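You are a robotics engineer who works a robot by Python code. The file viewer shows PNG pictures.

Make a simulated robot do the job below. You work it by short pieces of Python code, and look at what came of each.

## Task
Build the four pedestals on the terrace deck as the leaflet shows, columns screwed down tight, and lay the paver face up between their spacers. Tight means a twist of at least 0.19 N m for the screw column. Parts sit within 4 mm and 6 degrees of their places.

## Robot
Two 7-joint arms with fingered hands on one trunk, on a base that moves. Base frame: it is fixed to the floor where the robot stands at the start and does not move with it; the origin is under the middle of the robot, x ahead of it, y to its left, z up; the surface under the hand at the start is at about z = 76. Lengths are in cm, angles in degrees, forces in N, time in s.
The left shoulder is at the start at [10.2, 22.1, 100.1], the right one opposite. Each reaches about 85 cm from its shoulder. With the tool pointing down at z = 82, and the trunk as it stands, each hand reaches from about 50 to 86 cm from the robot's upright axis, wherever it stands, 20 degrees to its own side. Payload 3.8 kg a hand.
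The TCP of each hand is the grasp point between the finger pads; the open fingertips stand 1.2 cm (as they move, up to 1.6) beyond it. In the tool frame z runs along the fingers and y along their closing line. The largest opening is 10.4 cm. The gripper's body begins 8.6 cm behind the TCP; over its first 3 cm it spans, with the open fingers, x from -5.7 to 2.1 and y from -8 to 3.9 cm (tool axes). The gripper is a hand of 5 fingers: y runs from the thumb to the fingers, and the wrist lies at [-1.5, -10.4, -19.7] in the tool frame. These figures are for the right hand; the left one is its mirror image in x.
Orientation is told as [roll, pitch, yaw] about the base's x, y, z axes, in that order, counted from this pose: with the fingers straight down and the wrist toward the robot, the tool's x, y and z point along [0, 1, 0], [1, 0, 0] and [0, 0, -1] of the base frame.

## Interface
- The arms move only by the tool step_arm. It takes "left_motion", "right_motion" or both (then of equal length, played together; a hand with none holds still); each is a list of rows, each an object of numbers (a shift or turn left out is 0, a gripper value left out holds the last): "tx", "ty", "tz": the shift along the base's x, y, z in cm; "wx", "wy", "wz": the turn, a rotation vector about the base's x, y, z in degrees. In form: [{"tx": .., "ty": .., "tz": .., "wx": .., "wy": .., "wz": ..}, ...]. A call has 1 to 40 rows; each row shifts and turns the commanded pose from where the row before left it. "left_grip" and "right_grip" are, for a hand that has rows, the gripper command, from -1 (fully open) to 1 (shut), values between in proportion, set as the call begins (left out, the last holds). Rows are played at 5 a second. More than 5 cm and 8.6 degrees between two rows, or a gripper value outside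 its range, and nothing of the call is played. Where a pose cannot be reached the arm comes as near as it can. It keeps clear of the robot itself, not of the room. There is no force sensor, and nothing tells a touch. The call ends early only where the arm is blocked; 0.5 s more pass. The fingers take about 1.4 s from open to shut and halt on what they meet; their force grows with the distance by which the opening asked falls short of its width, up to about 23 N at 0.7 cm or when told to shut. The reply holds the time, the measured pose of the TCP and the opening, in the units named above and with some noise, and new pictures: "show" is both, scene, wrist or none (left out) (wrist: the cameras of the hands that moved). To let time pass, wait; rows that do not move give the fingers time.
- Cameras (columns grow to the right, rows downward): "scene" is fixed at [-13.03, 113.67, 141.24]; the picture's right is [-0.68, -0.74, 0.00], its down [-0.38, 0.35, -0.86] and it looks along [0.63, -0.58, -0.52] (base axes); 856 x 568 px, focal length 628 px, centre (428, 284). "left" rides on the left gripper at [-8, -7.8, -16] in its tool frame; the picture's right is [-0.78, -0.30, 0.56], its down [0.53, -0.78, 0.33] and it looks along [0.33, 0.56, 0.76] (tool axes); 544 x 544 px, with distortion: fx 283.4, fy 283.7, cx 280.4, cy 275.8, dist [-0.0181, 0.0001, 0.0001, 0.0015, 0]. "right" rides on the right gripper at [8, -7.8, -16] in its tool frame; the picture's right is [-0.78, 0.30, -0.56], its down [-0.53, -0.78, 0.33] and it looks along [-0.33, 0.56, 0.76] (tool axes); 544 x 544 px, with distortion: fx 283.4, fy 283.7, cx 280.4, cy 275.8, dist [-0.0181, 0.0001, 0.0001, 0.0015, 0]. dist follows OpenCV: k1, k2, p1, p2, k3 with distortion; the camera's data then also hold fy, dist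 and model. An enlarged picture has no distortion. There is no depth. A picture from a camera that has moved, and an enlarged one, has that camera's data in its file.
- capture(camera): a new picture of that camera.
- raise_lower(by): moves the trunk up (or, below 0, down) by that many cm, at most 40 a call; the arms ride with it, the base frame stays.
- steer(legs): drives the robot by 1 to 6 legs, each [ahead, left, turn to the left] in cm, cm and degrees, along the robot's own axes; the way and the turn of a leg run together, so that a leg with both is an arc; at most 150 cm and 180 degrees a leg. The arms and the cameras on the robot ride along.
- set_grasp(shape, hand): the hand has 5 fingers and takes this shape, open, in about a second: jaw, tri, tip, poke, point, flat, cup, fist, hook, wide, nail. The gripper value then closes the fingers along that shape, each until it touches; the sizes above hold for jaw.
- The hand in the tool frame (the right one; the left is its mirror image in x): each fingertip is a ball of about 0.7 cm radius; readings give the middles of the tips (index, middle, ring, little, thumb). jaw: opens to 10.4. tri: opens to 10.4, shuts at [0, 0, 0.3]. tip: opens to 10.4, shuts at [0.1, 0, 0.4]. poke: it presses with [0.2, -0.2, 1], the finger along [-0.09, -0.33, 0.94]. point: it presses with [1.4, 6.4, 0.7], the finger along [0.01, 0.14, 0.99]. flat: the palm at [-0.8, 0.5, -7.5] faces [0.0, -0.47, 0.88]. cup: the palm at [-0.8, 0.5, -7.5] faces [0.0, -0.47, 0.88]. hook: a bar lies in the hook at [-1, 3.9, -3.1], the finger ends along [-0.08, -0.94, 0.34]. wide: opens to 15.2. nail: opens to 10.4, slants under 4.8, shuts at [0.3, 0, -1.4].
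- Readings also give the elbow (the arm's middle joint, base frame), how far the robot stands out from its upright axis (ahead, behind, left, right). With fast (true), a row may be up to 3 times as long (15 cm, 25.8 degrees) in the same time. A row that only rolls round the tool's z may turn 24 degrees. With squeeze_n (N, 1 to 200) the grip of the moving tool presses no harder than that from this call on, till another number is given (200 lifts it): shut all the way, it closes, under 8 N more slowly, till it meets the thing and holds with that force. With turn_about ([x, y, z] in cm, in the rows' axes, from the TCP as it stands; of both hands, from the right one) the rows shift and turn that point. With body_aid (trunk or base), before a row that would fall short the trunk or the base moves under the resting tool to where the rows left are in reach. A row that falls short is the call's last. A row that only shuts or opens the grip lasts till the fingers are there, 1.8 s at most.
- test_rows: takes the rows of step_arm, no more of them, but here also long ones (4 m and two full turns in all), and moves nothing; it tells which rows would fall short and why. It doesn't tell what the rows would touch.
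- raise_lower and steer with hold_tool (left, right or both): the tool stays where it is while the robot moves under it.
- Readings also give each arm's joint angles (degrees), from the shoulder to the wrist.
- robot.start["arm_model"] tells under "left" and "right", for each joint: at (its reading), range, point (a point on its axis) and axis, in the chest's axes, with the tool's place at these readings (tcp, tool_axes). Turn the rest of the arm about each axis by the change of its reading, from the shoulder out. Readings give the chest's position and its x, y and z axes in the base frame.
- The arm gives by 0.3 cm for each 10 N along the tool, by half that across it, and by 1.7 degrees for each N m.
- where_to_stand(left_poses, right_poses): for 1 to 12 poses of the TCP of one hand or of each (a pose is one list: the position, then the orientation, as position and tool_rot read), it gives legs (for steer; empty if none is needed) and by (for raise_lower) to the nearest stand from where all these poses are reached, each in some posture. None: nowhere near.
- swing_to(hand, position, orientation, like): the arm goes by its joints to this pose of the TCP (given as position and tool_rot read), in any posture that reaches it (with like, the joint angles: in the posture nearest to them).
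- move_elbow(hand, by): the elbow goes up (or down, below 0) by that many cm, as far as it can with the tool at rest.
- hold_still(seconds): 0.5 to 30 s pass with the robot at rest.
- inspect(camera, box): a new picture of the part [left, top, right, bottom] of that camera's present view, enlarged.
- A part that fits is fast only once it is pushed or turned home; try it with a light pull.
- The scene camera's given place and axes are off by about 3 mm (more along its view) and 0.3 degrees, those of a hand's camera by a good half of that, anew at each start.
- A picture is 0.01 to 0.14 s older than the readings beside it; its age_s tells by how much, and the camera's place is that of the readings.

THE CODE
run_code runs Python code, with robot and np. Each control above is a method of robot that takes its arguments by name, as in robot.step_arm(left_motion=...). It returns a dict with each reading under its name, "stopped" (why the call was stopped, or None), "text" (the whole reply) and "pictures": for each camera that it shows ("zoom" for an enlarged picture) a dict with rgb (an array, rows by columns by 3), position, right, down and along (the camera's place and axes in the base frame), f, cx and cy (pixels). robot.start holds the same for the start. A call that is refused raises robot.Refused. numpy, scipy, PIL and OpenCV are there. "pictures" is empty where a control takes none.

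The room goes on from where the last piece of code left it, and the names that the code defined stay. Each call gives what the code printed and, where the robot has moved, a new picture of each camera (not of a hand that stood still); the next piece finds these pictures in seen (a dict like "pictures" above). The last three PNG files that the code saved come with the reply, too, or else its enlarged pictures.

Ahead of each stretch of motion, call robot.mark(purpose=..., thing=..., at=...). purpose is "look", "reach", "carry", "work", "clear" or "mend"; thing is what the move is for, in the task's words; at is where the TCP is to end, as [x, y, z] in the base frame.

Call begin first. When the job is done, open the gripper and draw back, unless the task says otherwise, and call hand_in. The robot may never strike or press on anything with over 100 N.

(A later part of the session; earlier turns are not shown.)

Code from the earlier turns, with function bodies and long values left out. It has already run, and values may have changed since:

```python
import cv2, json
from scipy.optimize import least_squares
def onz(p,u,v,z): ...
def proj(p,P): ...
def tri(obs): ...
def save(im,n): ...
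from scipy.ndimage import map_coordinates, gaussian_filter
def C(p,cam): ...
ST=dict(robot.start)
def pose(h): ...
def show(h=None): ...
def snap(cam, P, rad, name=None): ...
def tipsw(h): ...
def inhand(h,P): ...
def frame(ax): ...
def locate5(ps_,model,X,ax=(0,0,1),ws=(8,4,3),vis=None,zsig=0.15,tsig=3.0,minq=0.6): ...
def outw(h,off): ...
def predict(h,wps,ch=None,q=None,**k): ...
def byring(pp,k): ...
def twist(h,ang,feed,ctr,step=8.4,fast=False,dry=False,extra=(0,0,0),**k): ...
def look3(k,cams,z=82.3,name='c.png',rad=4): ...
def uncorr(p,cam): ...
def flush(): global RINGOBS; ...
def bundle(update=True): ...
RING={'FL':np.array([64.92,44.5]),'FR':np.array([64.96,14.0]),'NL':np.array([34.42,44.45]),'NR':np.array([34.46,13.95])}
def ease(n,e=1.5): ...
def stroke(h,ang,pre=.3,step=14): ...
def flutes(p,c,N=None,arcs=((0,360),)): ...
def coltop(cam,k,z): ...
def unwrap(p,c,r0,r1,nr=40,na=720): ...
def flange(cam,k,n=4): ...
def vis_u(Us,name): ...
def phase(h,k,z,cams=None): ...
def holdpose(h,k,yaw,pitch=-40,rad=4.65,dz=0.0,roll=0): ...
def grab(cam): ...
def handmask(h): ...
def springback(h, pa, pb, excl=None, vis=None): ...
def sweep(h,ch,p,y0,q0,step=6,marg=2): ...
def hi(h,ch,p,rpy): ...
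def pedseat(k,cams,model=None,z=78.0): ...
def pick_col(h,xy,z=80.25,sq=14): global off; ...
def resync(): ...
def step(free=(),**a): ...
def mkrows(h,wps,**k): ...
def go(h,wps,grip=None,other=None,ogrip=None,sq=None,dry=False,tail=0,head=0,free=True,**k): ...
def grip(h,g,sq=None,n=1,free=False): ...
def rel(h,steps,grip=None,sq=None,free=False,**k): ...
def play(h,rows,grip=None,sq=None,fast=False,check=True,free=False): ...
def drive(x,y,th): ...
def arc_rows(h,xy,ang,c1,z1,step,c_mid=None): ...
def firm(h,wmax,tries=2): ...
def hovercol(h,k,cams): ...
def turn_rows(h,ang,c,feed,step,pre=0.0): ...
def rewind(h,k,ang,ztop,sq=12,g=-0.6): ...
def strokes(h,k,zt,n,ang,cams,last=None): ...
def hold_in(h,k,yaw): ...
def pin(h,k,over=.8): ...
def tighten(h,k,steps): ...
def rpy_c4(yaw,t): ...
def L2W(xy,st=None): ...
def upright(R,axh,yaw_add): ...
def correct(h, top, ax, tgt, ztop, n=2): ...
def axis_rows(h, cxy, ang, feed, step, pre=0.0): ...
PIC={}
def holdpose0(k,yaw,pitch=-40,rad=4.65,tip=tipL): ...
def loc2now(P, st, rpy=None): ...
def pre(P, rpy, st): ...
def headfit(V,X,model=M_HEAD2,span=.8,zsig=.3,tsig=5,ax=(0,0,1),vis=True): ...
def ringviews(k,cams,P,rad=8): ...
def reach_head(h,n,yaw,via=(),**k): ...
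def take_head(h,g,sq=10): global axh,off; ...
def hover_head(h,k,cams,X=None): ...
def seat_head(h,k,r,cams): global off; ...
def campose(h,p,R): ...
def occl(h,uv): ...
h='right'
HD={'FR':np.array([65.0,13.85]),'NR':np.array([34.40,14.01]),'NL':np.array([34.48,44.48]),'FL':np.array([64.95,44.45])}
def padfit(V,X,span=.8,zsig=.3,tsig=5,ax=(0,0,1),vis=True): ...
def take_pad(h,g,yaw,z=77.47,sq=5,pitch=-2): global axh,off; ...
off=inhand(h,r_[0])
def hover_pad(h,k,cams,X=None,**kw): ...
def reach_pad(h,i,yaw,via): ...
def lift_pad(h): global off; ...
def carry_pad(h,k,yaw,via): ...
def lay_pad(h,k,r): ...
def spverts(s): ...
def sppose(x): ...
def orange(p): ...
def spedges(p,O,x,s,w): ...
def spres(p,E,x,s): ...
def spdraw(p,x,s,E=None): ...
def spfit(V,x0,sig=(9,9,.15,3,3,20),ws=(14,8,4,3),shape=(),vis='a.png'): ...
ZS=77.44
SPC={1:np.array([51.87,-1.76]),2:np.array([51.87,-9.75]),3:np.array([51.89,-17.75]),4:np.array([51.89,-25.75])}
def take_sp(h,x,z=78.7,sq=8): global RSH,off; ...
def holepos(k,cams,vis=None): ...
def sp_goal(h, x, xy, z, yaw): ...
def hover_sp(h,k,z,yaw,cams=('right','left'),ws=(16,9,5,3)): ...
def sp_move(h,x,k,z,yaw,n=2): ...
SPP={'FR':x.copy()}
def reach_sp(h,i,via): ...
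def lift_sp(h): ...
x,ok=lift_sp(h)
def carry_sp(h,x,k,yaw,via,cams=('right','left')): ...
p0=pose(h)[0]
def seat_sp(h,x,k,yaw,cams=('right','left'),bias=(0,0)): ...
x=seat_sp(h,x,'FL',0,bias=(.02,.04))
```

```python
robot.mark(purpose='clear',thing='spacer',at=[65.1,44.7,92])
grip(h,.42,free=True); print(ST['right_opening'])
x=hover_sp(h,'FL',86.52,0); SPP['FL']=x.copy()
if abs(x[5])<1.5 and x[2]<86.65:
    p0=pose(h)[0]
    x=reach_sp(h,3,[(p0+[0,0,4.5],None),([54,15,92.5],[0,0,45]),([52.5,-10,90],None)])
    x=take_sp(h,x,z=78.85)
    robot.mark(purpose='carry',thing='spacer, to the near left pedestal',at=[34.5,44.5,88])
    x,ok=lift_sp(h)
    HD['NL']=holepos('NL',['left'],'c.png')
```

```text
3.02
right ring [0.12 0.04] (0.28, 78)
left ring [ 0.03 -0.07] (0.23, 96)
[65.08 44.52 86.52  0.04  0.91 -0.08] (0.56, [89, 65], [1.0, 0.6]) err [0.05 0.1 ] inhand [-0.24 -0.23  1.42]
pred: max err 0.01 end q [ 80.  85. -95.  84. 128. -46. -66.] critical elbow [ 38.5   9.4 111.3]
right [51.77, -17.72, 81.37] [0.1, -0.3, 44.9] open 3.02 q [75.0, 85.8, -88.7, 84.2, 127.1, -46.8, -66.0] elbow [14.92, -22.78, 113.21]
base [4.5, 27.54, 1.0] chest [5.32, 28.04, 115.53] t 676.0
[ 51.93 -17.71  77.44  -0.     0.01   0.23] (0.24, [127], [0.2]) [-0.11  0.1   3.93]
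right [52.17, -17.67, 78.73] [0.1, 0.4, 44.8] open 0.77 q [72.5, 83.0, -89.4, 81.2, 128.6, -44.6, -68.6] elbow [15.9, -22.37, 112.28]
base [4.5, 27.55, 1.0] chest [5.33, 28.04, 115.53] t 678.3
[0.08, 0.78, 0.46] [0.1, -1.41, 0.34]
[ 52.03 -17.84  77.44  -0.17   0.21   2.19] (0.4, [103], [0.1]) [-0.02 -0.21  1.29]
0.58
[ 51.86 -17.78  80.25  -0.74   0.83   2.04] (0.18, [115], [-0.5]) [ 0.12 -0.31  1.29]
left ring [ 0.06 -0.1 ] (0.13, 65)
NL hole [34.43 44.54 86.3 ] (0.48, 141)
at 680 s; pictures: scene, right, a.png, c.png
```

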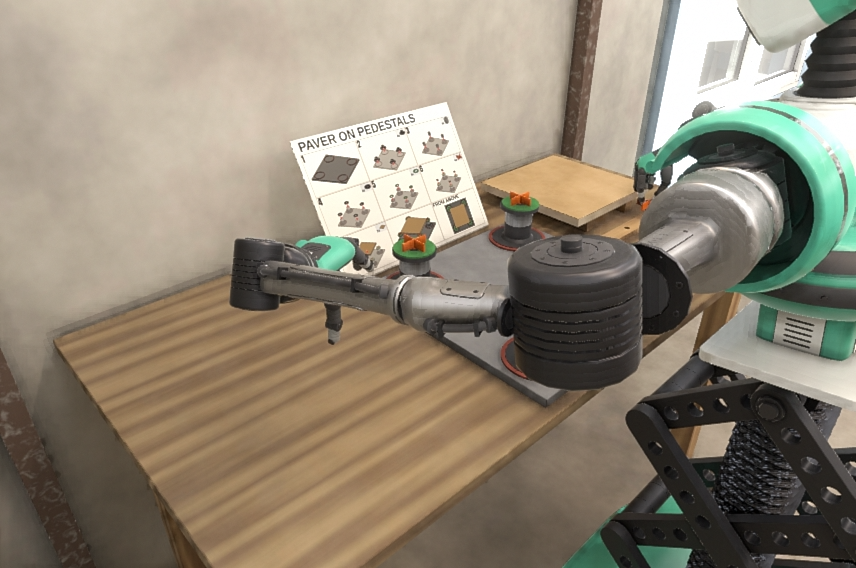

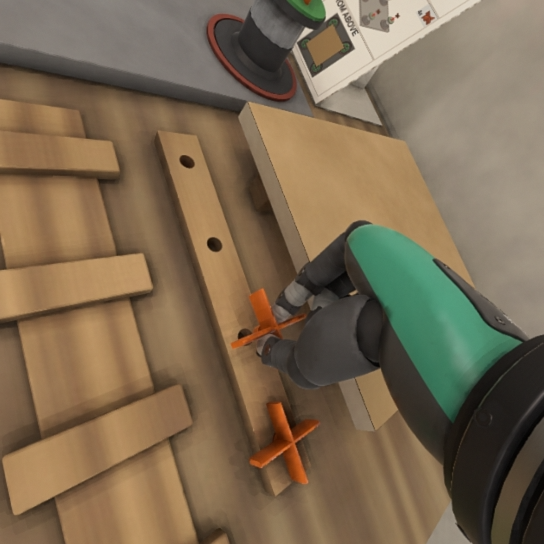

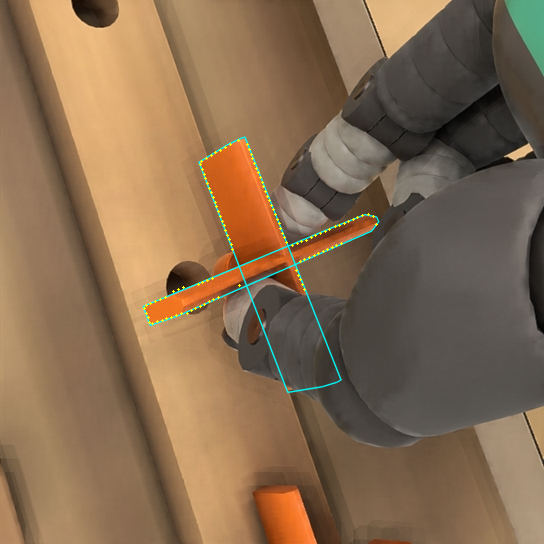

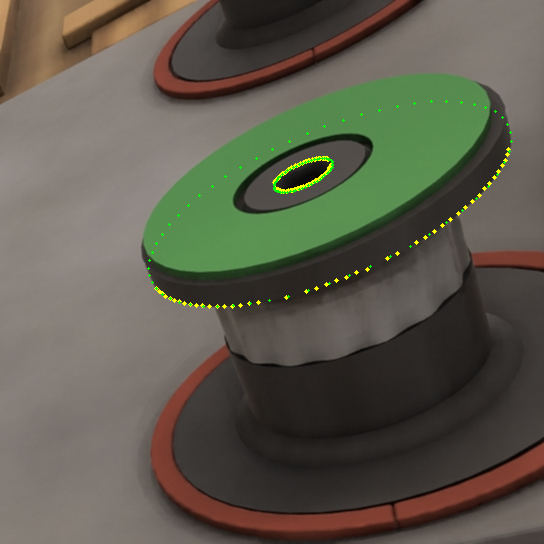

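```python
assert ok
HD['NL']=np.array([34.45,44.43]); p0=pose(h)[0]
x=carry_sp(h,x,'NL',0,[(p0+[0,0,5],None),(p0+[-1,8,10.5],None),([46,20,92.5],None)])
def headrim(k,cams):
    V=ringviews(k,cams,np.r_[RING[k],83],8)
    r=locate5(V,[(-0.8,4.19,(100,260),0,'gray'),(0,4.19,(60,100),0,'gray'),(0,4.19,(-100,-60),0,'gray')],np.r_[HD[k],86.2],zsig=.03,tsig=.1,ws=(6,4,3),vis='b.png'); print(k,'head',r[0],r[2:]); return r[0][:2]
hd=headrim('NL',['right','left'])
```

```text
pred: max err 0.00 end q [ 82.   9. -91. 121.  39. -82.  71.] critical elbow [ 37.9   4.8 107. ]
right [34.83, 44.51, 89.06] [0.0, -0.9, 42.8] open 0.7 q [82.1, 9.1, -91.7, 121.2, 38.7, -81.3, 71.2] elbow [37.87, 4.68, 106.97]
base [4.5, 27.54, 1.0] chest [5.32, 28.06, 115.54] t 684.1
right ring [0.01 0.05] (0.23, 78)
left ring [ 0.05 -0.09] (0.25, 47)
[34.59 44.39 87.74  0.85  1.57 -2.02] (0.39, [83, 87], [0.6, 0.1]) err [ 0.14 -0.04] inhand [ 0.07 -0.28  1.32]
right ring [0.01 0.05] (0.24, 80)
left ring [ 0.05 -0.09] (0.23, 67)
NL head [34.45 44.46 86.25] (0.26, 143)
at 684 s; pictures: scene, right, a.png, b.png
```

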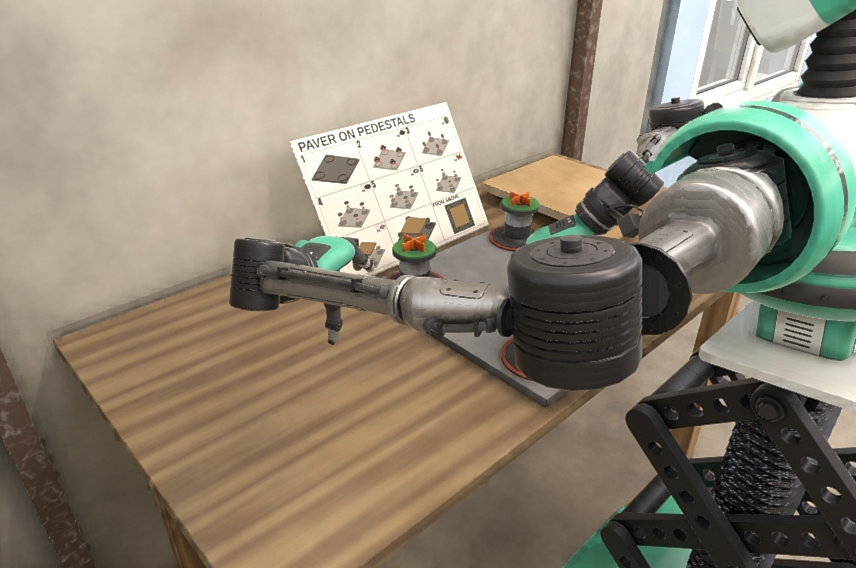

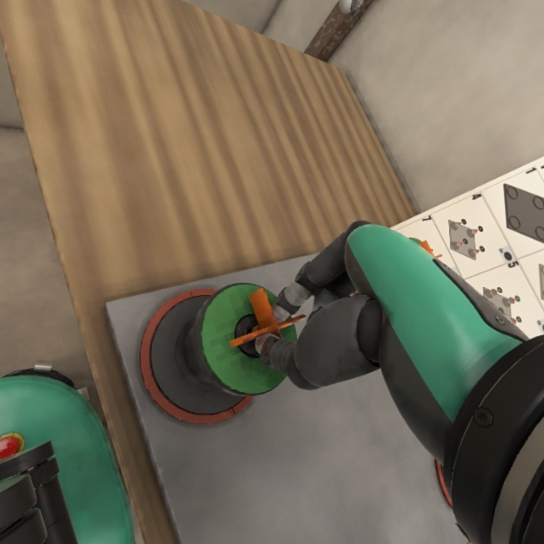

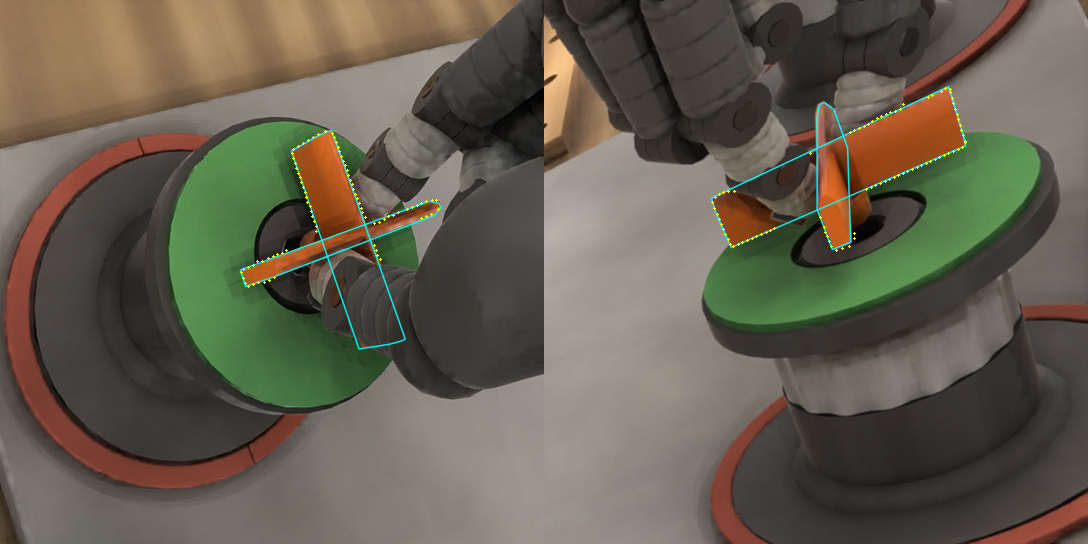

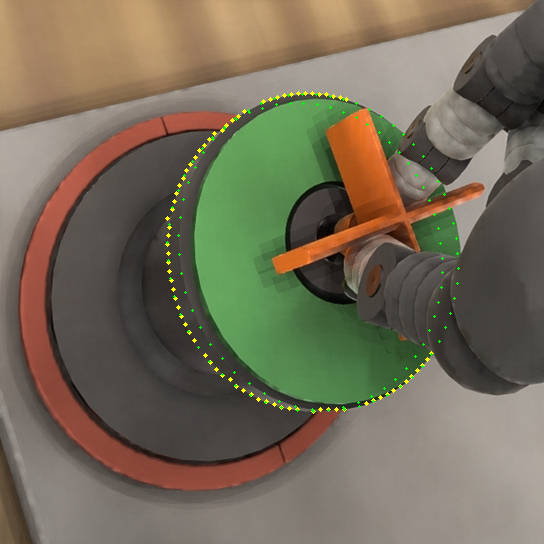

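```python
HD['NL']=np.array([34.45,44.45])
x=seat_sp(h,x,'NL',0,bias=(-.04,.03))
```

```text
right ring [-0.05  0.06] (0.22, 78)
left ring [ 0.05 -0.1 ] (0.19, 49)
[34.47 44.48 87.72 -1.21  1.06 -0.22] (0.27, [88, 95], [0.4, 0.4]) err [0.02 0.03] inhand [ 0.12 -0.22  1.33]
right [34.68, 44.59, 87.87] [-0.6, -1.0, 44.8] open 0.69 q [81.4, 9.2, -93.2, 120.5, 37.4, -79.6, 69.6] elbow [38.04, 4.73, 106.48]
base [4.5, 27.54, 1.0] chest [5.33, 28.05, 115.54] t 685.8
[[35.33 45.28 87.51]
 [33.54 43.66 87.58]]
right ring [0.12 0.02] (0.26, 77)
left ring [ 0.05 -0.1 ] (0.24, 65)
[34.51 44.5  86.59  1.04  0.97  0.17] (0.55, [74, 91], [0.5, 0.3]) err [0.06 0.05] inhand [ 0.07 -0.21  1.28]
at 686 s; pictures: scene, right, a.png
```

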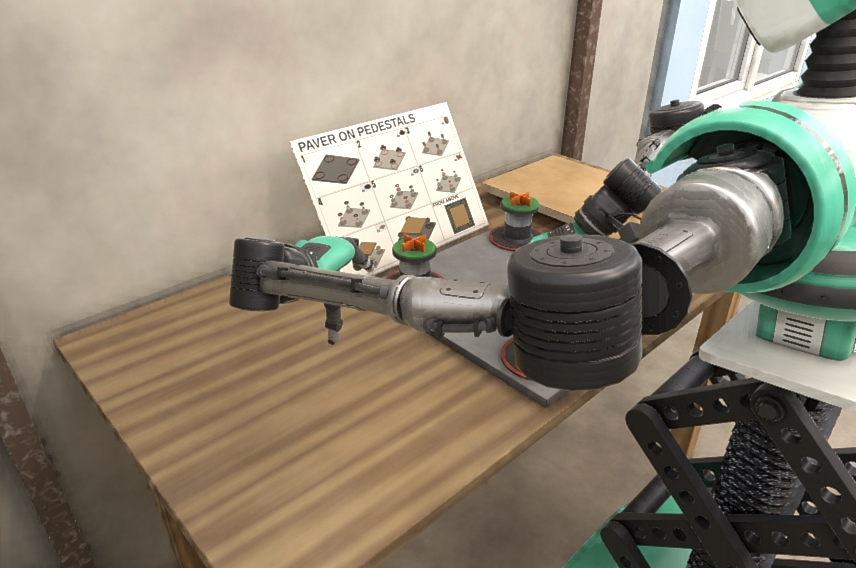

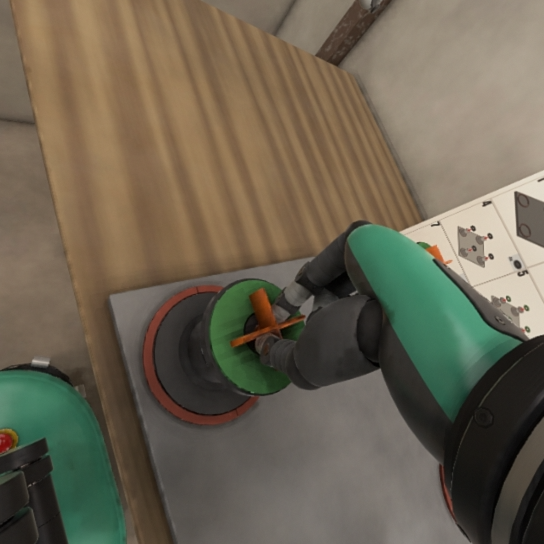

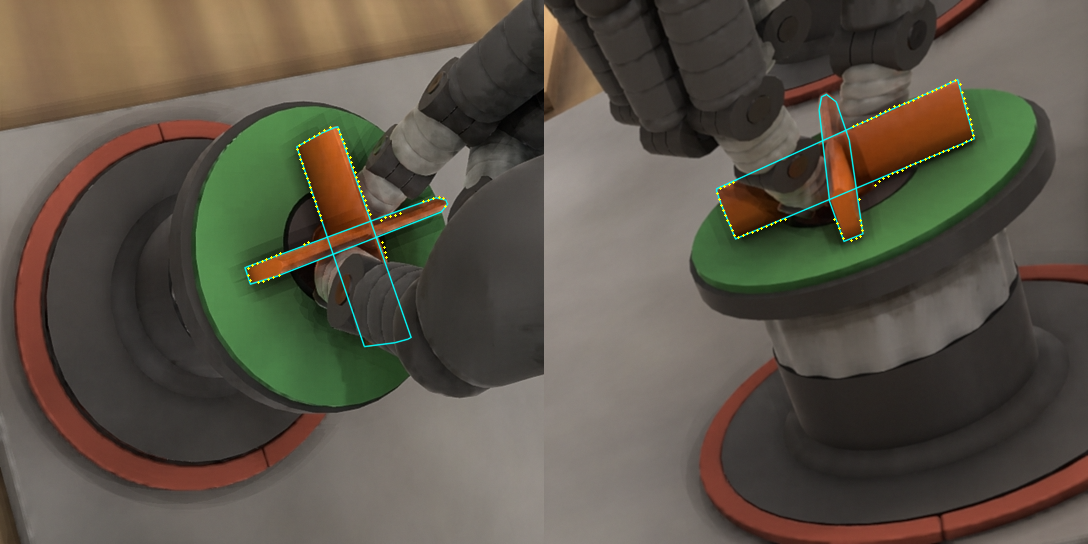

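```python
rel(h,[(-.17,0,-.06)])
robot.mark(purpose='clear',thing='spacer',at=[34.5,44.6,92])
grip(h,.42,free=True); print(ST['right_opening'])
x=hover_sp(h,'NL',86.52,0); SPP['NL']=x.copy()
if abs(x[5])<1.5 and x[2]<86.65:
    p0=pose(h)[0]
    x=reach_sp(h,4,[(p0+[0,0,4.5],None),([47,15,92.5],[0,0,45]),([51.5,-18,90],None)])
    x=take_sp(h,x,z=78.88)
    robot.mark(purpose='carry',thing='spacer, to the near right pedestal',at=[34.4,14,88])
    x,ok=lift_sp(h)
    print(holepos('NR',['left'],'c.png'))
```

```text
3.33
right ring [ 0.09 -0.03] (0.24, 77)
left ring [ 0.05 -0.1 ] (0.22, 66)
[34.43 44.49 86.54  0.37  0.65  0.93] (0.45, [91, 88], [0.6, 0.6]) err [-0.02  0.04] inhand [-0.03 -0.21  1.25]
pred: max err 0.00 end q [ 74.  81. -88.  64. 135. -57. -80.] critical elbow [ 37.9   4.9 107.1]
right [51.81, -25.65, 81.17] [-0.1, 0.1, 45.0] open 3.35 q [69.1, 81.1, -82.3, 64.4, 134.3, -56.9, -80.1] elbow [16.66, -22.24, 112.08]
base [4.5, 27.54, 1.0] chest [5.29, 28.02, 115.85] t 692.3
[ 51.91 -25.75  77.44  -0.01   0.01   0.15] (0.28, [134], [0.2]) [-0.13  0.01  3.73]
right [52.04, -25.62, 79.22] [-0.2, 0.1, 45.0] open 0.91 q [66.7, 79.0, -82.4, 61.9, 136.1, -55.4, -82.6] elbow [17.65, -21.91, 111.11]
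base [4.5, 27.54, 1.0] chest [5.28, 28.01, 115.85] t 695.4
[0.09, 1.03, 0.42] [-0.02, -1.18, 0.22]
[ 51.92 -25.66  77.44  -1.16   1.53   2.78] (0.32, [114], [0.0]) [ 0.06 -0.1   1.78]
0.81
[ 51.81 -25.82  80.32  -0.99   1.52   2.73] (0.18, [124], [-0.3]) [ 0.1  -0.24  1.48]
left ring [ 0.09 -0.21] (0.21, 86)
NR hole [34.39 14.2  86.3 ] (0.48, 144)
[34.39 14.2 ]
at 697 s; pictures: scene, right, a.png, c.png
```

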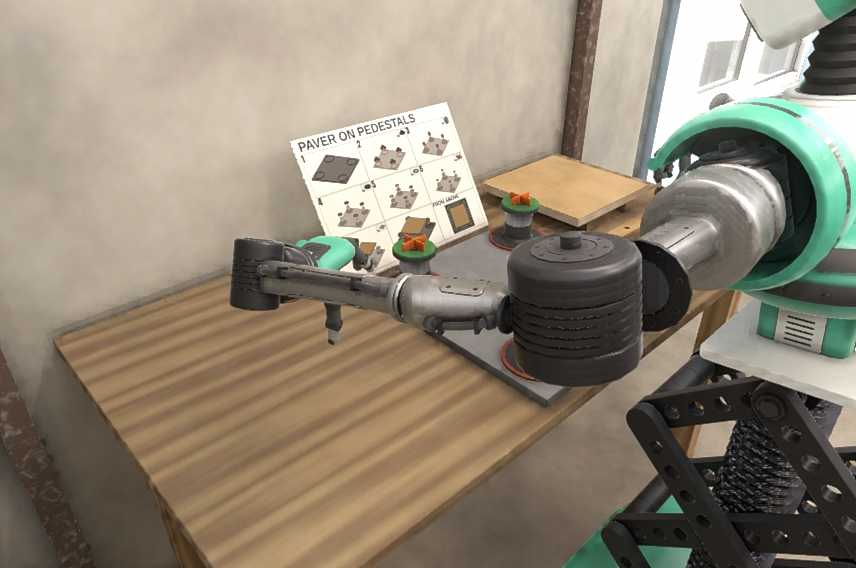

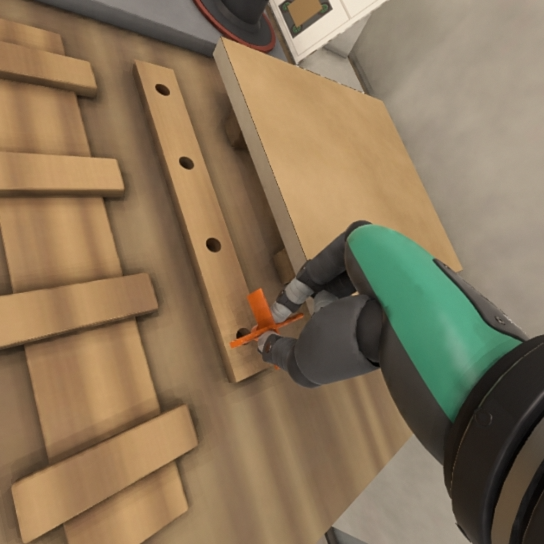

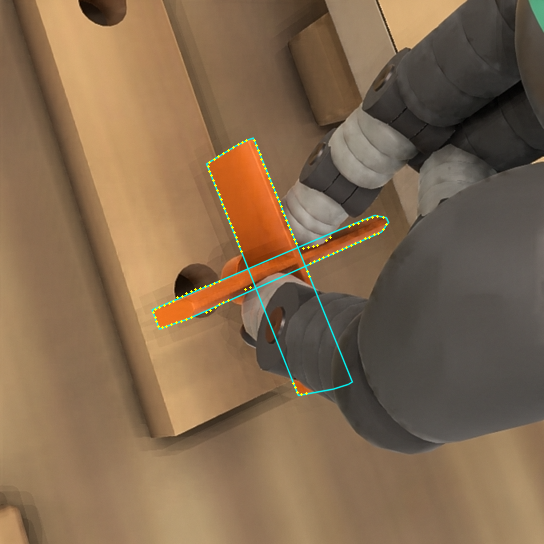

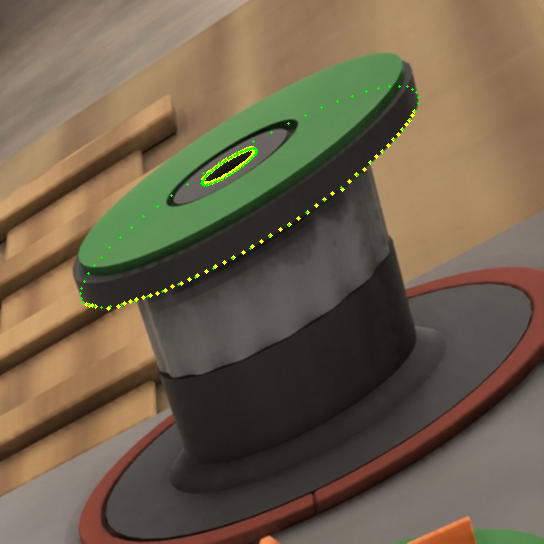

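```python
PIC['r_h']=grab('right'); PIC['r_h_pv']=snap('right',[68,-10,81],16)
assert ok
x[2]-=.15; p0=pose(h)[0]
x=carry_sp(h,x,'NR',90,[(p0+[0,0,5],None),(p0+[-3,8,10],[0,0,65]),([39,2,92],[0,0,112])])
hd=headrim('NR',['right','left'])
```

```text
pred: max err 0.00 end q [ 76.  67. -78. 126. 116. -78. -78.] critical elbow [ 23.3 -19.6 110.8]
right [34.26, 14.17, 89.68] [-0.5, -1.6, 132.2] open 0.81 q [75.6, 67.2, -77.8, 125.9, 115.9, -77.9, -78.1] elbow [23.25, -19.72, 110.81]
base [4.5, 27.54, 1.0] chest [5.3, 28.03, 115.81] t 700.3
right ring [0.14 0.11] (0.24, 80)
left ring [ 0.09 -0.2 ] (0.04, 49)
[34.19 14.   87.91 -0.19  0.29 88.42] (0.25, [87, 107], [0.3, -0.3]) err [-0.21 -0.01] inhand [ 0.18 -0.13  1.77]
right ring [0.14 0.11] (0.28, 80)
left ring [ 0.1  -0.22] (0.22, 86)
NR head [34.38 14.08 86.23] (0.27, 133)
at 700 s; pictures: scene, right, a.png, b.png
```

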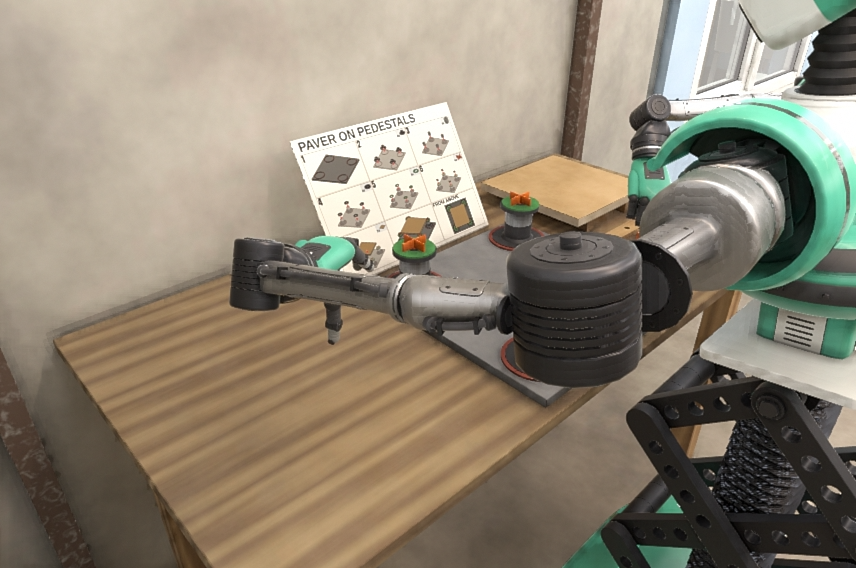

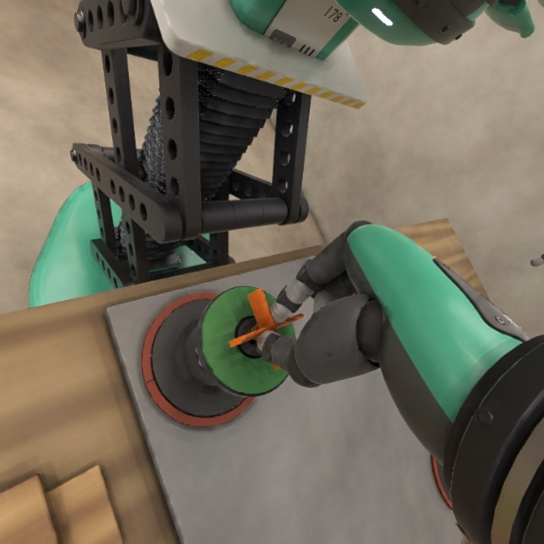

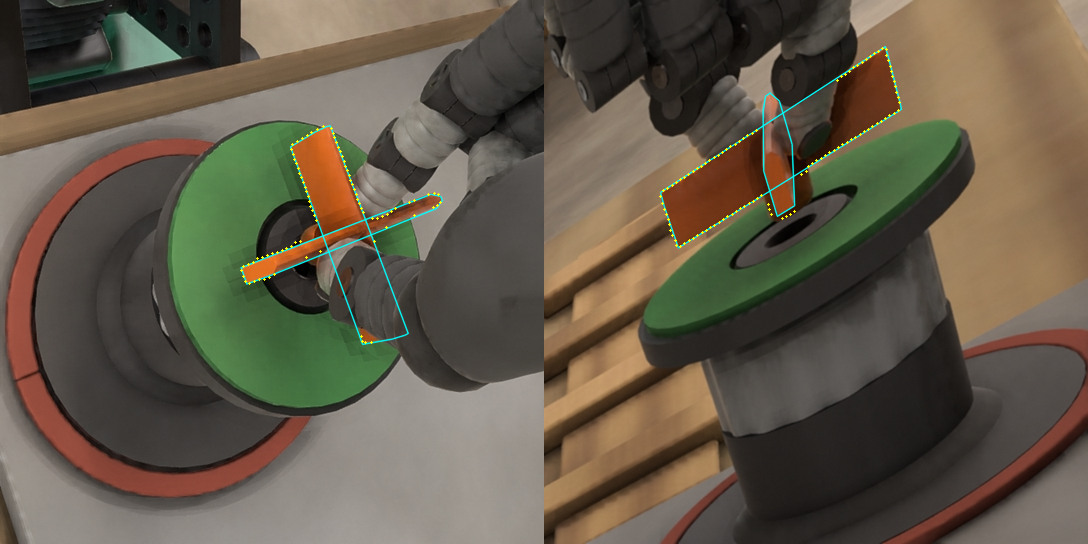

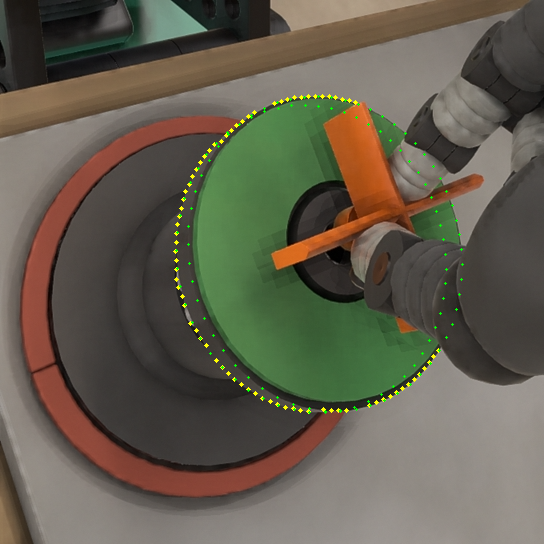

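```python
HD['NR']=np.array([34.38,14.06])
x=seat_sp(h,x,'NR',90,bias=(-.02,-.04))
```

```text
right ring [0.08 0.2 ] (0.22, 77)
left ring [ 0.07 -0.21] (0.02, 58)
[34.37 13.99 87.63  0.25  0.1  90.05] (0.3, [82, 96], [0.4, -0.2]) err [-0.01 -0.07] inhand [ 0.17 -0.14  1.72]
right [34.47, 14.3, 88.26] [-0.6, -1.5, 133.9] open 0.81 q [74.2, 66.1, -78.5, 124.5, 114.5, -77.8, -80.5] elbow [23.55, -19.15, 110.13]
base [4.5, 27.54, 1.0] chest [5.29, 28.02, 115.81] t 702.1
[[33.73 14.88 87.85]
 [35.24 13.3  87.9 ]]
right ring [0.19 0.09] (0.25, 77)
left ring [ 0.08 -0.22] (0.23, 73)
[34.35 14.08 86.57  0.53 -0.38 89.95] (0.39, [89, 89], [0.7, 0.3]) err [-0.03  0.02] inhand [ 0.26 -0.12  1.69]
at 702 s; pictures: scene, right, a.png
```

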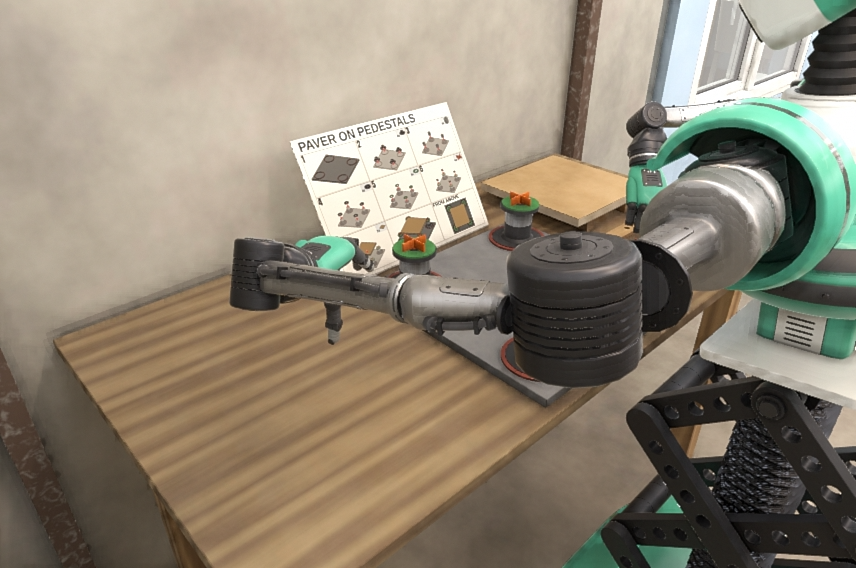

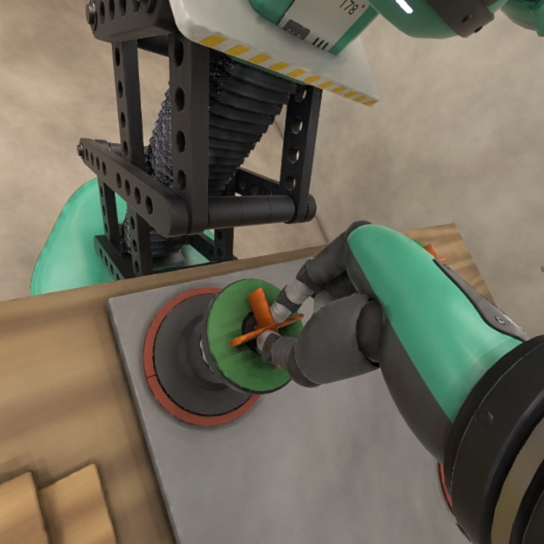

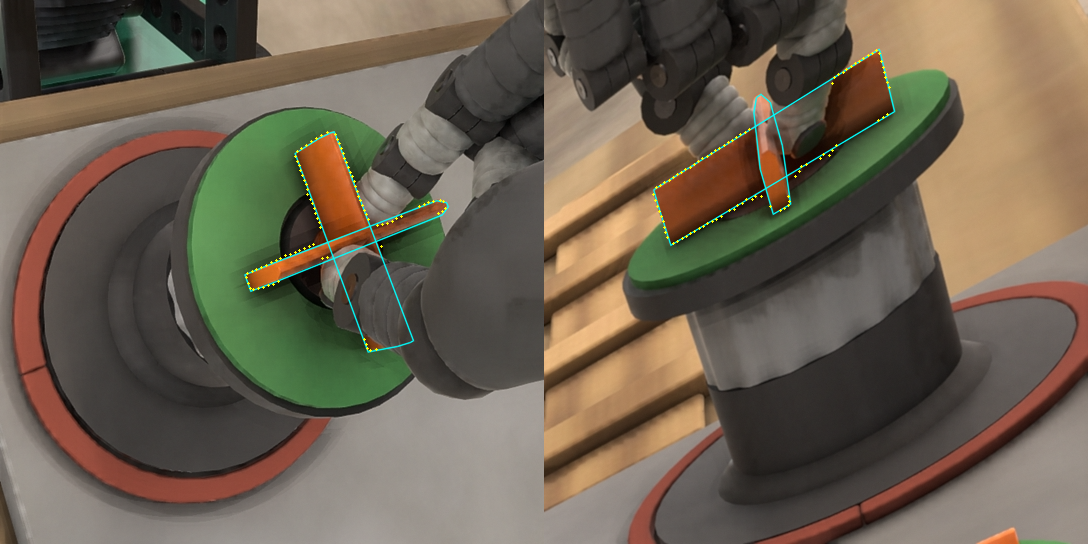

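```python
rel(h,[(0,-.13,0),(0,-.12,0)])
x=hover_sp(h,'NR',86.55,90)
if abs(x[5]-90)<1.2 and x[1]<14.0:
    robot.mark(purpose='clear',thing='spacer',at=[34.4,14.1,93])
    grip(h,.42,free=True); print(ST['right_opening'])
    x=hover_sp(h,'NR',86.52,90); SPP['NR']=x.copy()
```

```text
right ring [0.17 0.03] (0.21, 77)
left ring [ 0.08 -0.22] (0.03, 73)
[34.42 13.83 86.58  0.76  0.13 89.73] (0.37, [85, 87], [0.5, 0.1]) err [ 0.04 -0.23] inhand [ 0.11 -0.16  1.69]
3.03
right ring [0.17 0.03] (0.24, 79)
left ring [ 0.09 -0.2 ] (0.05, 74)
[34.42 13.88 86.52  0.4  -0.43 90.35] (0.49, [93, 86], [1.3, 0.2]) err [ 0.04 -0.18] inhand [ 0.06 -0.11  1.75]
at 704 s; pictures: scene, right, a.png
```

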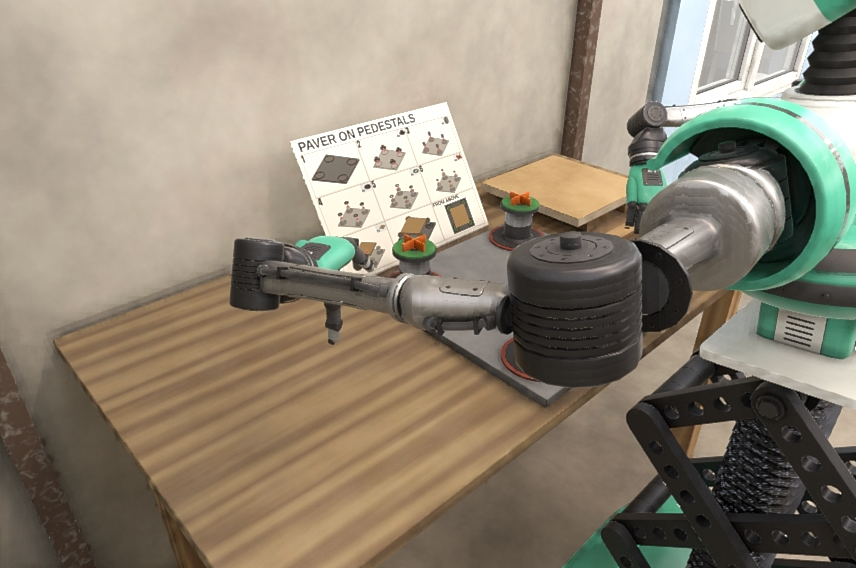

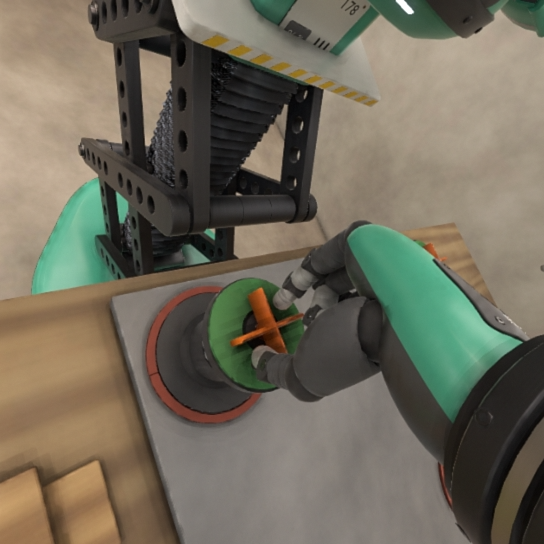

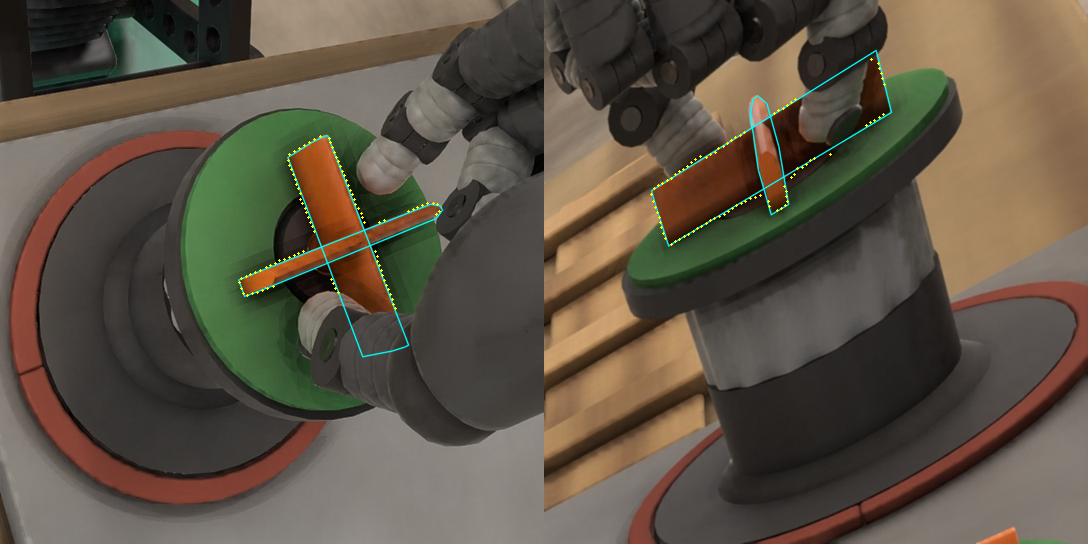

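```python
print({k:v.round(2) for k,v in SPP.items()})
ps=grab('scene'); pr=grab('right'); PIC['r_i']=pr
z1=C(robot.inspect(camera='scene',box=[470,145,670,278])['pictures']['zoom'],'scene'); PIC['s_pv']=z1; save(z1['rgb'],'a.png')
z2=C(robot.inspect(camera='scene',box=[560,290,856,568])['pictures']['zoom'],'scene'); PIC['s_rb']=z2; save(z2['rgb'],'b.png')
z3=C(robot.inspect(camera='right',box=[20,0,400,380])['pictures']['zoom'],'right'); PIC['r_rb']=z3; save(z3['rgb'],'c.png')
print([k for k in PIC])
```

```text
{'FR': array([65.08, 13.91, 86.56,  0.8 ,  0.79, -0.7 ]), 'FL': array([65.08, 44.52, 86.52,  0.04,  0.91, -0.08]), 'NL': array([34.43, 44.49, 86.54,  0.37,  0.65,  0.93]), 'NR': array([34.42, 13.88, 86.52,  0.4 , -0.43, 90.35])}
['r_fr', 'r_fr_sp', 'r_a', 'r_a_s1', 'r_a_p1', 'r_a_s2', 'l_a', 'r_b', 'l_b', 'r_b_p2', 'r_b_p3', 'r_b_s', 'r_c', 'r_c_z', 'r_c_pv', 'r_d', 'r_d_s1', 'r_d_s3', 'l_d', 'l_d_pv', 'r_e', 'r_f', 'r_g', 'r_g_s3', 'r_h', 'r_h_pv', 'r_i', 's_pv', 's_rb', 'r_rb']
at 704 s; pictures: a.png, b.png, c.png
```

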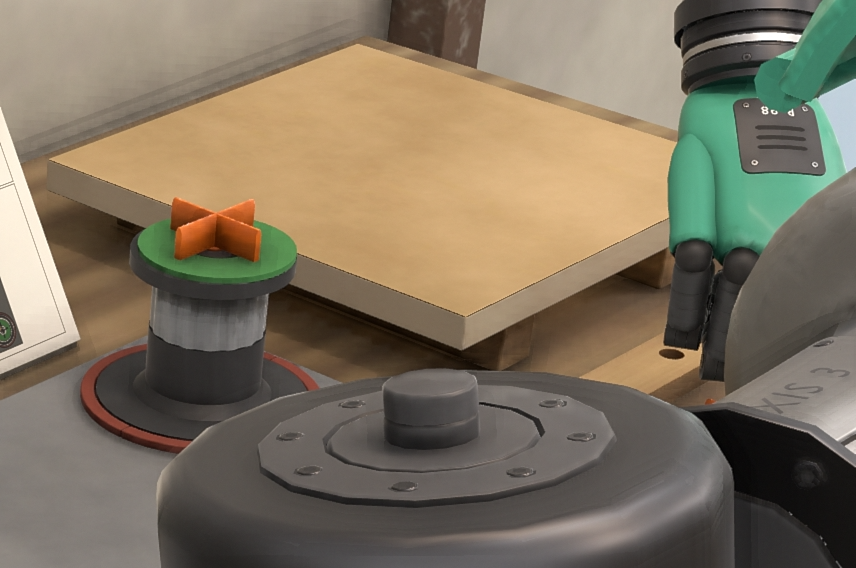

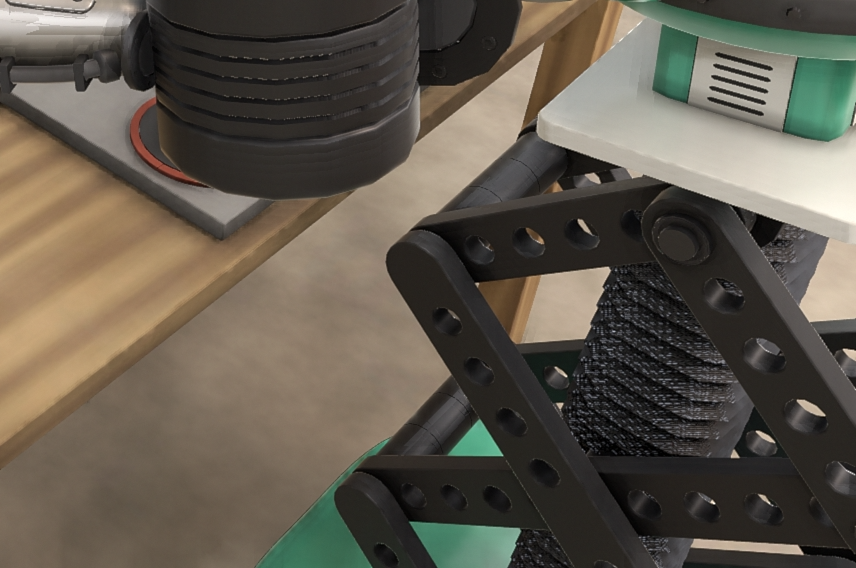

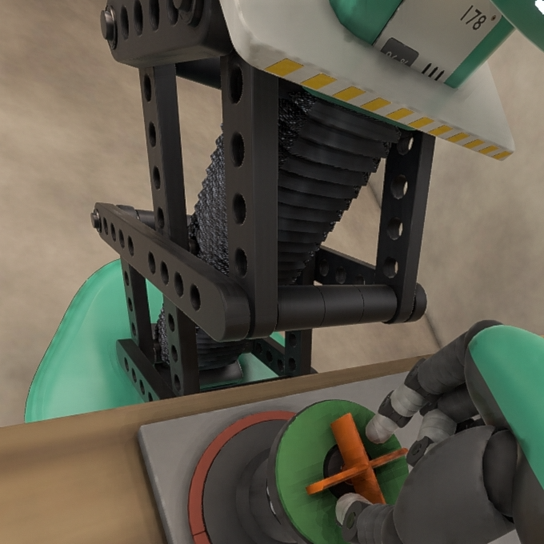

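```python
print('plate',tri([(z2,538,122),(z3,513,152)])); print('link',tri([(z2,392,258),(z3,424,297)]))
print('plate right corner',onz(z3,248,62,88.5), 'leaflet',onz(z1,80,340,76.5))
PV=dict(a=15.0,b=15.0,t=2.0)
def pvedges(s):
    a,b,t=s['a'],s['b'],s['t']; cs=[(a,b),(-a,b),(-a,-b),(a,-b)]; ns=[(0,1),(-1,0),(0,-1),(1,0)]; E=[]
    for i in range(4):
        p,q=cs[i],cs[(i+1)%4]; n=np.array([*ns[i],0.])
        E.append((np.array([*p,0.]),np.array([*q,0.]),[np.array([0,0,1.]),n])); E.append((np.array([*p,-t]),np.array([*q,-t]),[np.array([0,0,-1.]),n]))
        E.append((np.array([*p,0.]),np.array([*p,-t]),[n,np.array([*ns[i-1],0.])]))
    return E
def pvfind(p,G,x,s,w,step=7,mask=None):
    c,R=sppose(x); cam=R.T@(p['position']-c); out=[]; Hh,Ww=G.shape[:2]; ts=np.arange(-w-3,w+3.01,.5)
    for i,(A,B,ns) in enumerate(pvedges(s)):
        if not any(n@(cam-A)>0.3 for n in ns): continue
        L=np.linalg.norm(B-A); f=np.linspace(.03,.97,400) if L>5 else np.linspace(.15,.85,20); P=(A+f[:,None]*(B-A))@R.T+c
        fr=(P-p['position'])@p['along']>3; uv=proj(p,P); uv2=proj(p,P+R@(B-A)/L*.05); last=None
        for j in range(len(f)):
            q=uv[j]
            if not fr[j] or not(w+4<q[0]<Ww-w-4 and w+4<q[1]<Hh-w-4) or (last is not None and np.linalg.norm(q-last)<step): continue
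            if mask is not None and mask(q): continue
            last=q; d=uv2[j]-q; d/=np.linalg.norm(d); n=np.array([d[1],-d[0]])
            v=np.mean([np.stack([map_coordinates(G[...,k],[q[1]+ts*n[1]+o*d[1],q[0]+ts*n[0]+o*d[0]],order=1) for k in range(3)],1) for o in (-2,0,2)],0)
            g=np.linalg.norm(v[6:]-v[:-6],axis=1)[3:-3]; tt=ts[6:-6]; k=np.argmax(g*(1-.3*(tt/w)**2))
            if g[k]<.10 or k==0 or k==len(g)-1: continue
            lo,hi_=max(0,k-4),min(len(g),k+5); ww=np.clip(g[lo:hi_]-g[k]*.7,0,None); t=(tt[lo:hi_]*ww).sum()/ww.sum()
            out.append((i,f[j],*(q+t*n),*n))
    return np.array(out)
def pvres(p,E,x,s):
    c,R=sppose(x); ed=pvedges(s); A=np.array([ed[int(i)][0] for i in E[:,0]]); B=np.array([ed[int(i)][1] for i in E[:,0]])
    P=A+E[:,1:2]*(B-A); u=proj(p,P@R.T+c); d=proj(p,(P+(B-A)*.002)@R.T+c)-u; d/=np.linalg.norm(d,axis=1)[:,None]
    return (E[:,2]-u[:,0])*d[:,1]-(E[:,3]-u[:,1])*d[:,0]
def pvdraw(p,x,s,E=None):
    im=p['rgb'].copy(); c,R=sppose(x); cam=R.T@(p['position']-c)
    for A,B,ns in pvedges(s):
        if not any(n@(cam-A)>0 for n in ns): continue
        P=(A+np.linspace(0,1,150 if np.linalg.norm(B-A)>5 else 8)[:,None]*(B-A))@R.T+c; P=P[(P-p['position'])@p['along']>3]
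        if len(P):
            for u,v in proj(p,P):
                if 0<=u<im.shape[1]-1 and 0<=v<im.shape[0]-1: cv2.circle(im,(int(round(u)),int(round(v))),1,(0,255,255),-1)
    if E is not None and len(E):
        for u,v in E[:,2:4]: cv2.circle(im,(int(round(u)),int(round(v))),1,(255,0,0),-1)
    return im[:544] if im.shape[0]>=544 else np.pad(im,((0,544-im.shape[0]),(0,0),(0,0)))
def pvfit(V,x0,sig=(9,9,1,3,3,9),ws=(10,6,4,3),shape=(),vis='a.png',masks=None):
    x=np.array(x0,float); x0=x.copy(); s=dict(PV); Gs=[gaussian_filter(np.log(p['rgb']+25.),(.8,.8,0)) for p in V]; masks=masks or [None]*len(V)
    for w in ws:
        Es=[pvfind(p,G,x,s,w,mask=m) for p,G,m in zip(V,Gs,masks)]
        def f(z):
            ss={**s,**dict(zip(shape,z[6:]))}
            return np.concatenate([pvres(p,E,z[:6],ss) for p,E in zip(V,Es) if len(E)]+[(z[:6]-x0)/sig*3])
        r=least_squares(f,np.r_[x,[s[k] for k in shape]],loss='cauchy',f_scale=1.0 if w<7 else 2,x_scale=[.1,.1,.1,.5,.5,.5]+[.1]*len(shape)); x=r.x[:6]; s.update(dict(zip(shape,r.x[6:])))
    if vis: save(np.hstack([pvdraw(p,x,s,E) for p,E in zip(V,Es)]),vis)
    return x,(round(float(np.median(np.abs(r.fun))),2),[len(E) for E in Es]),s
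x,qq,s=pvfit([PIC['s_pv'],PIC['r_h_pv'],PIC['l_d_pv']],[72.35,-12.7,81.45,0,0,0],shape=('a','b','t'),ws=(12,8,5,3)); print(x,qq,s)
x2,qq,s=pvfit([PIC['r_fr'],PIC['r_c_pv'],PIC['r_h']],[72.35,-12.7,81.45,0,0,0],shape=('a','b','t'),vis='b.png',ws=(6,4,3)); print(x2,qq,s)
x3,qq,s=pvfit([PIC['s_pv']],[72.35,-12.7,81.45,0,0,0],sig=(9,9,.01,.01,.01,9),shape=('a','b','t'),vis=None); print(x3,qq,s)
```

```text
plate (array([11.03, 41.93, 91.15]), [0.04, 0.04])
link (array([17.85, 41.97, 74.52]), [0.58, 0.58])
plate right corner [ 9.   15.81 88.5 ] leaflet [75.95 11.21 76.5 ]
[ 72.39 -12.9   81.44   0.25  -0.08   0.24] (0.49, [261, 217, 193]) {'a': np.float64(14.887109099254532), 'b': np.float64(15.044322561752178), 't': np.float64(2.0073824039910897)}
[ 72.4  -12.58  81.39   0.14   0.28   0.38] (0.3, [111, 122, 131]) {'a': np.float64(14.976928324529126), 'b': np.float64(14.878484688339508), 't': np.float64(2.038077844727683)}
[ 72.41 -12.9   81.45   0.     0.     0.15] (0.12, [258]) {'a': np.float64(14.882931031909628), 'b': np.float64(14.892685014165425), 't': np.float64(2.005748026213993)}
at 704 s; pictures: a.png, b.png
```

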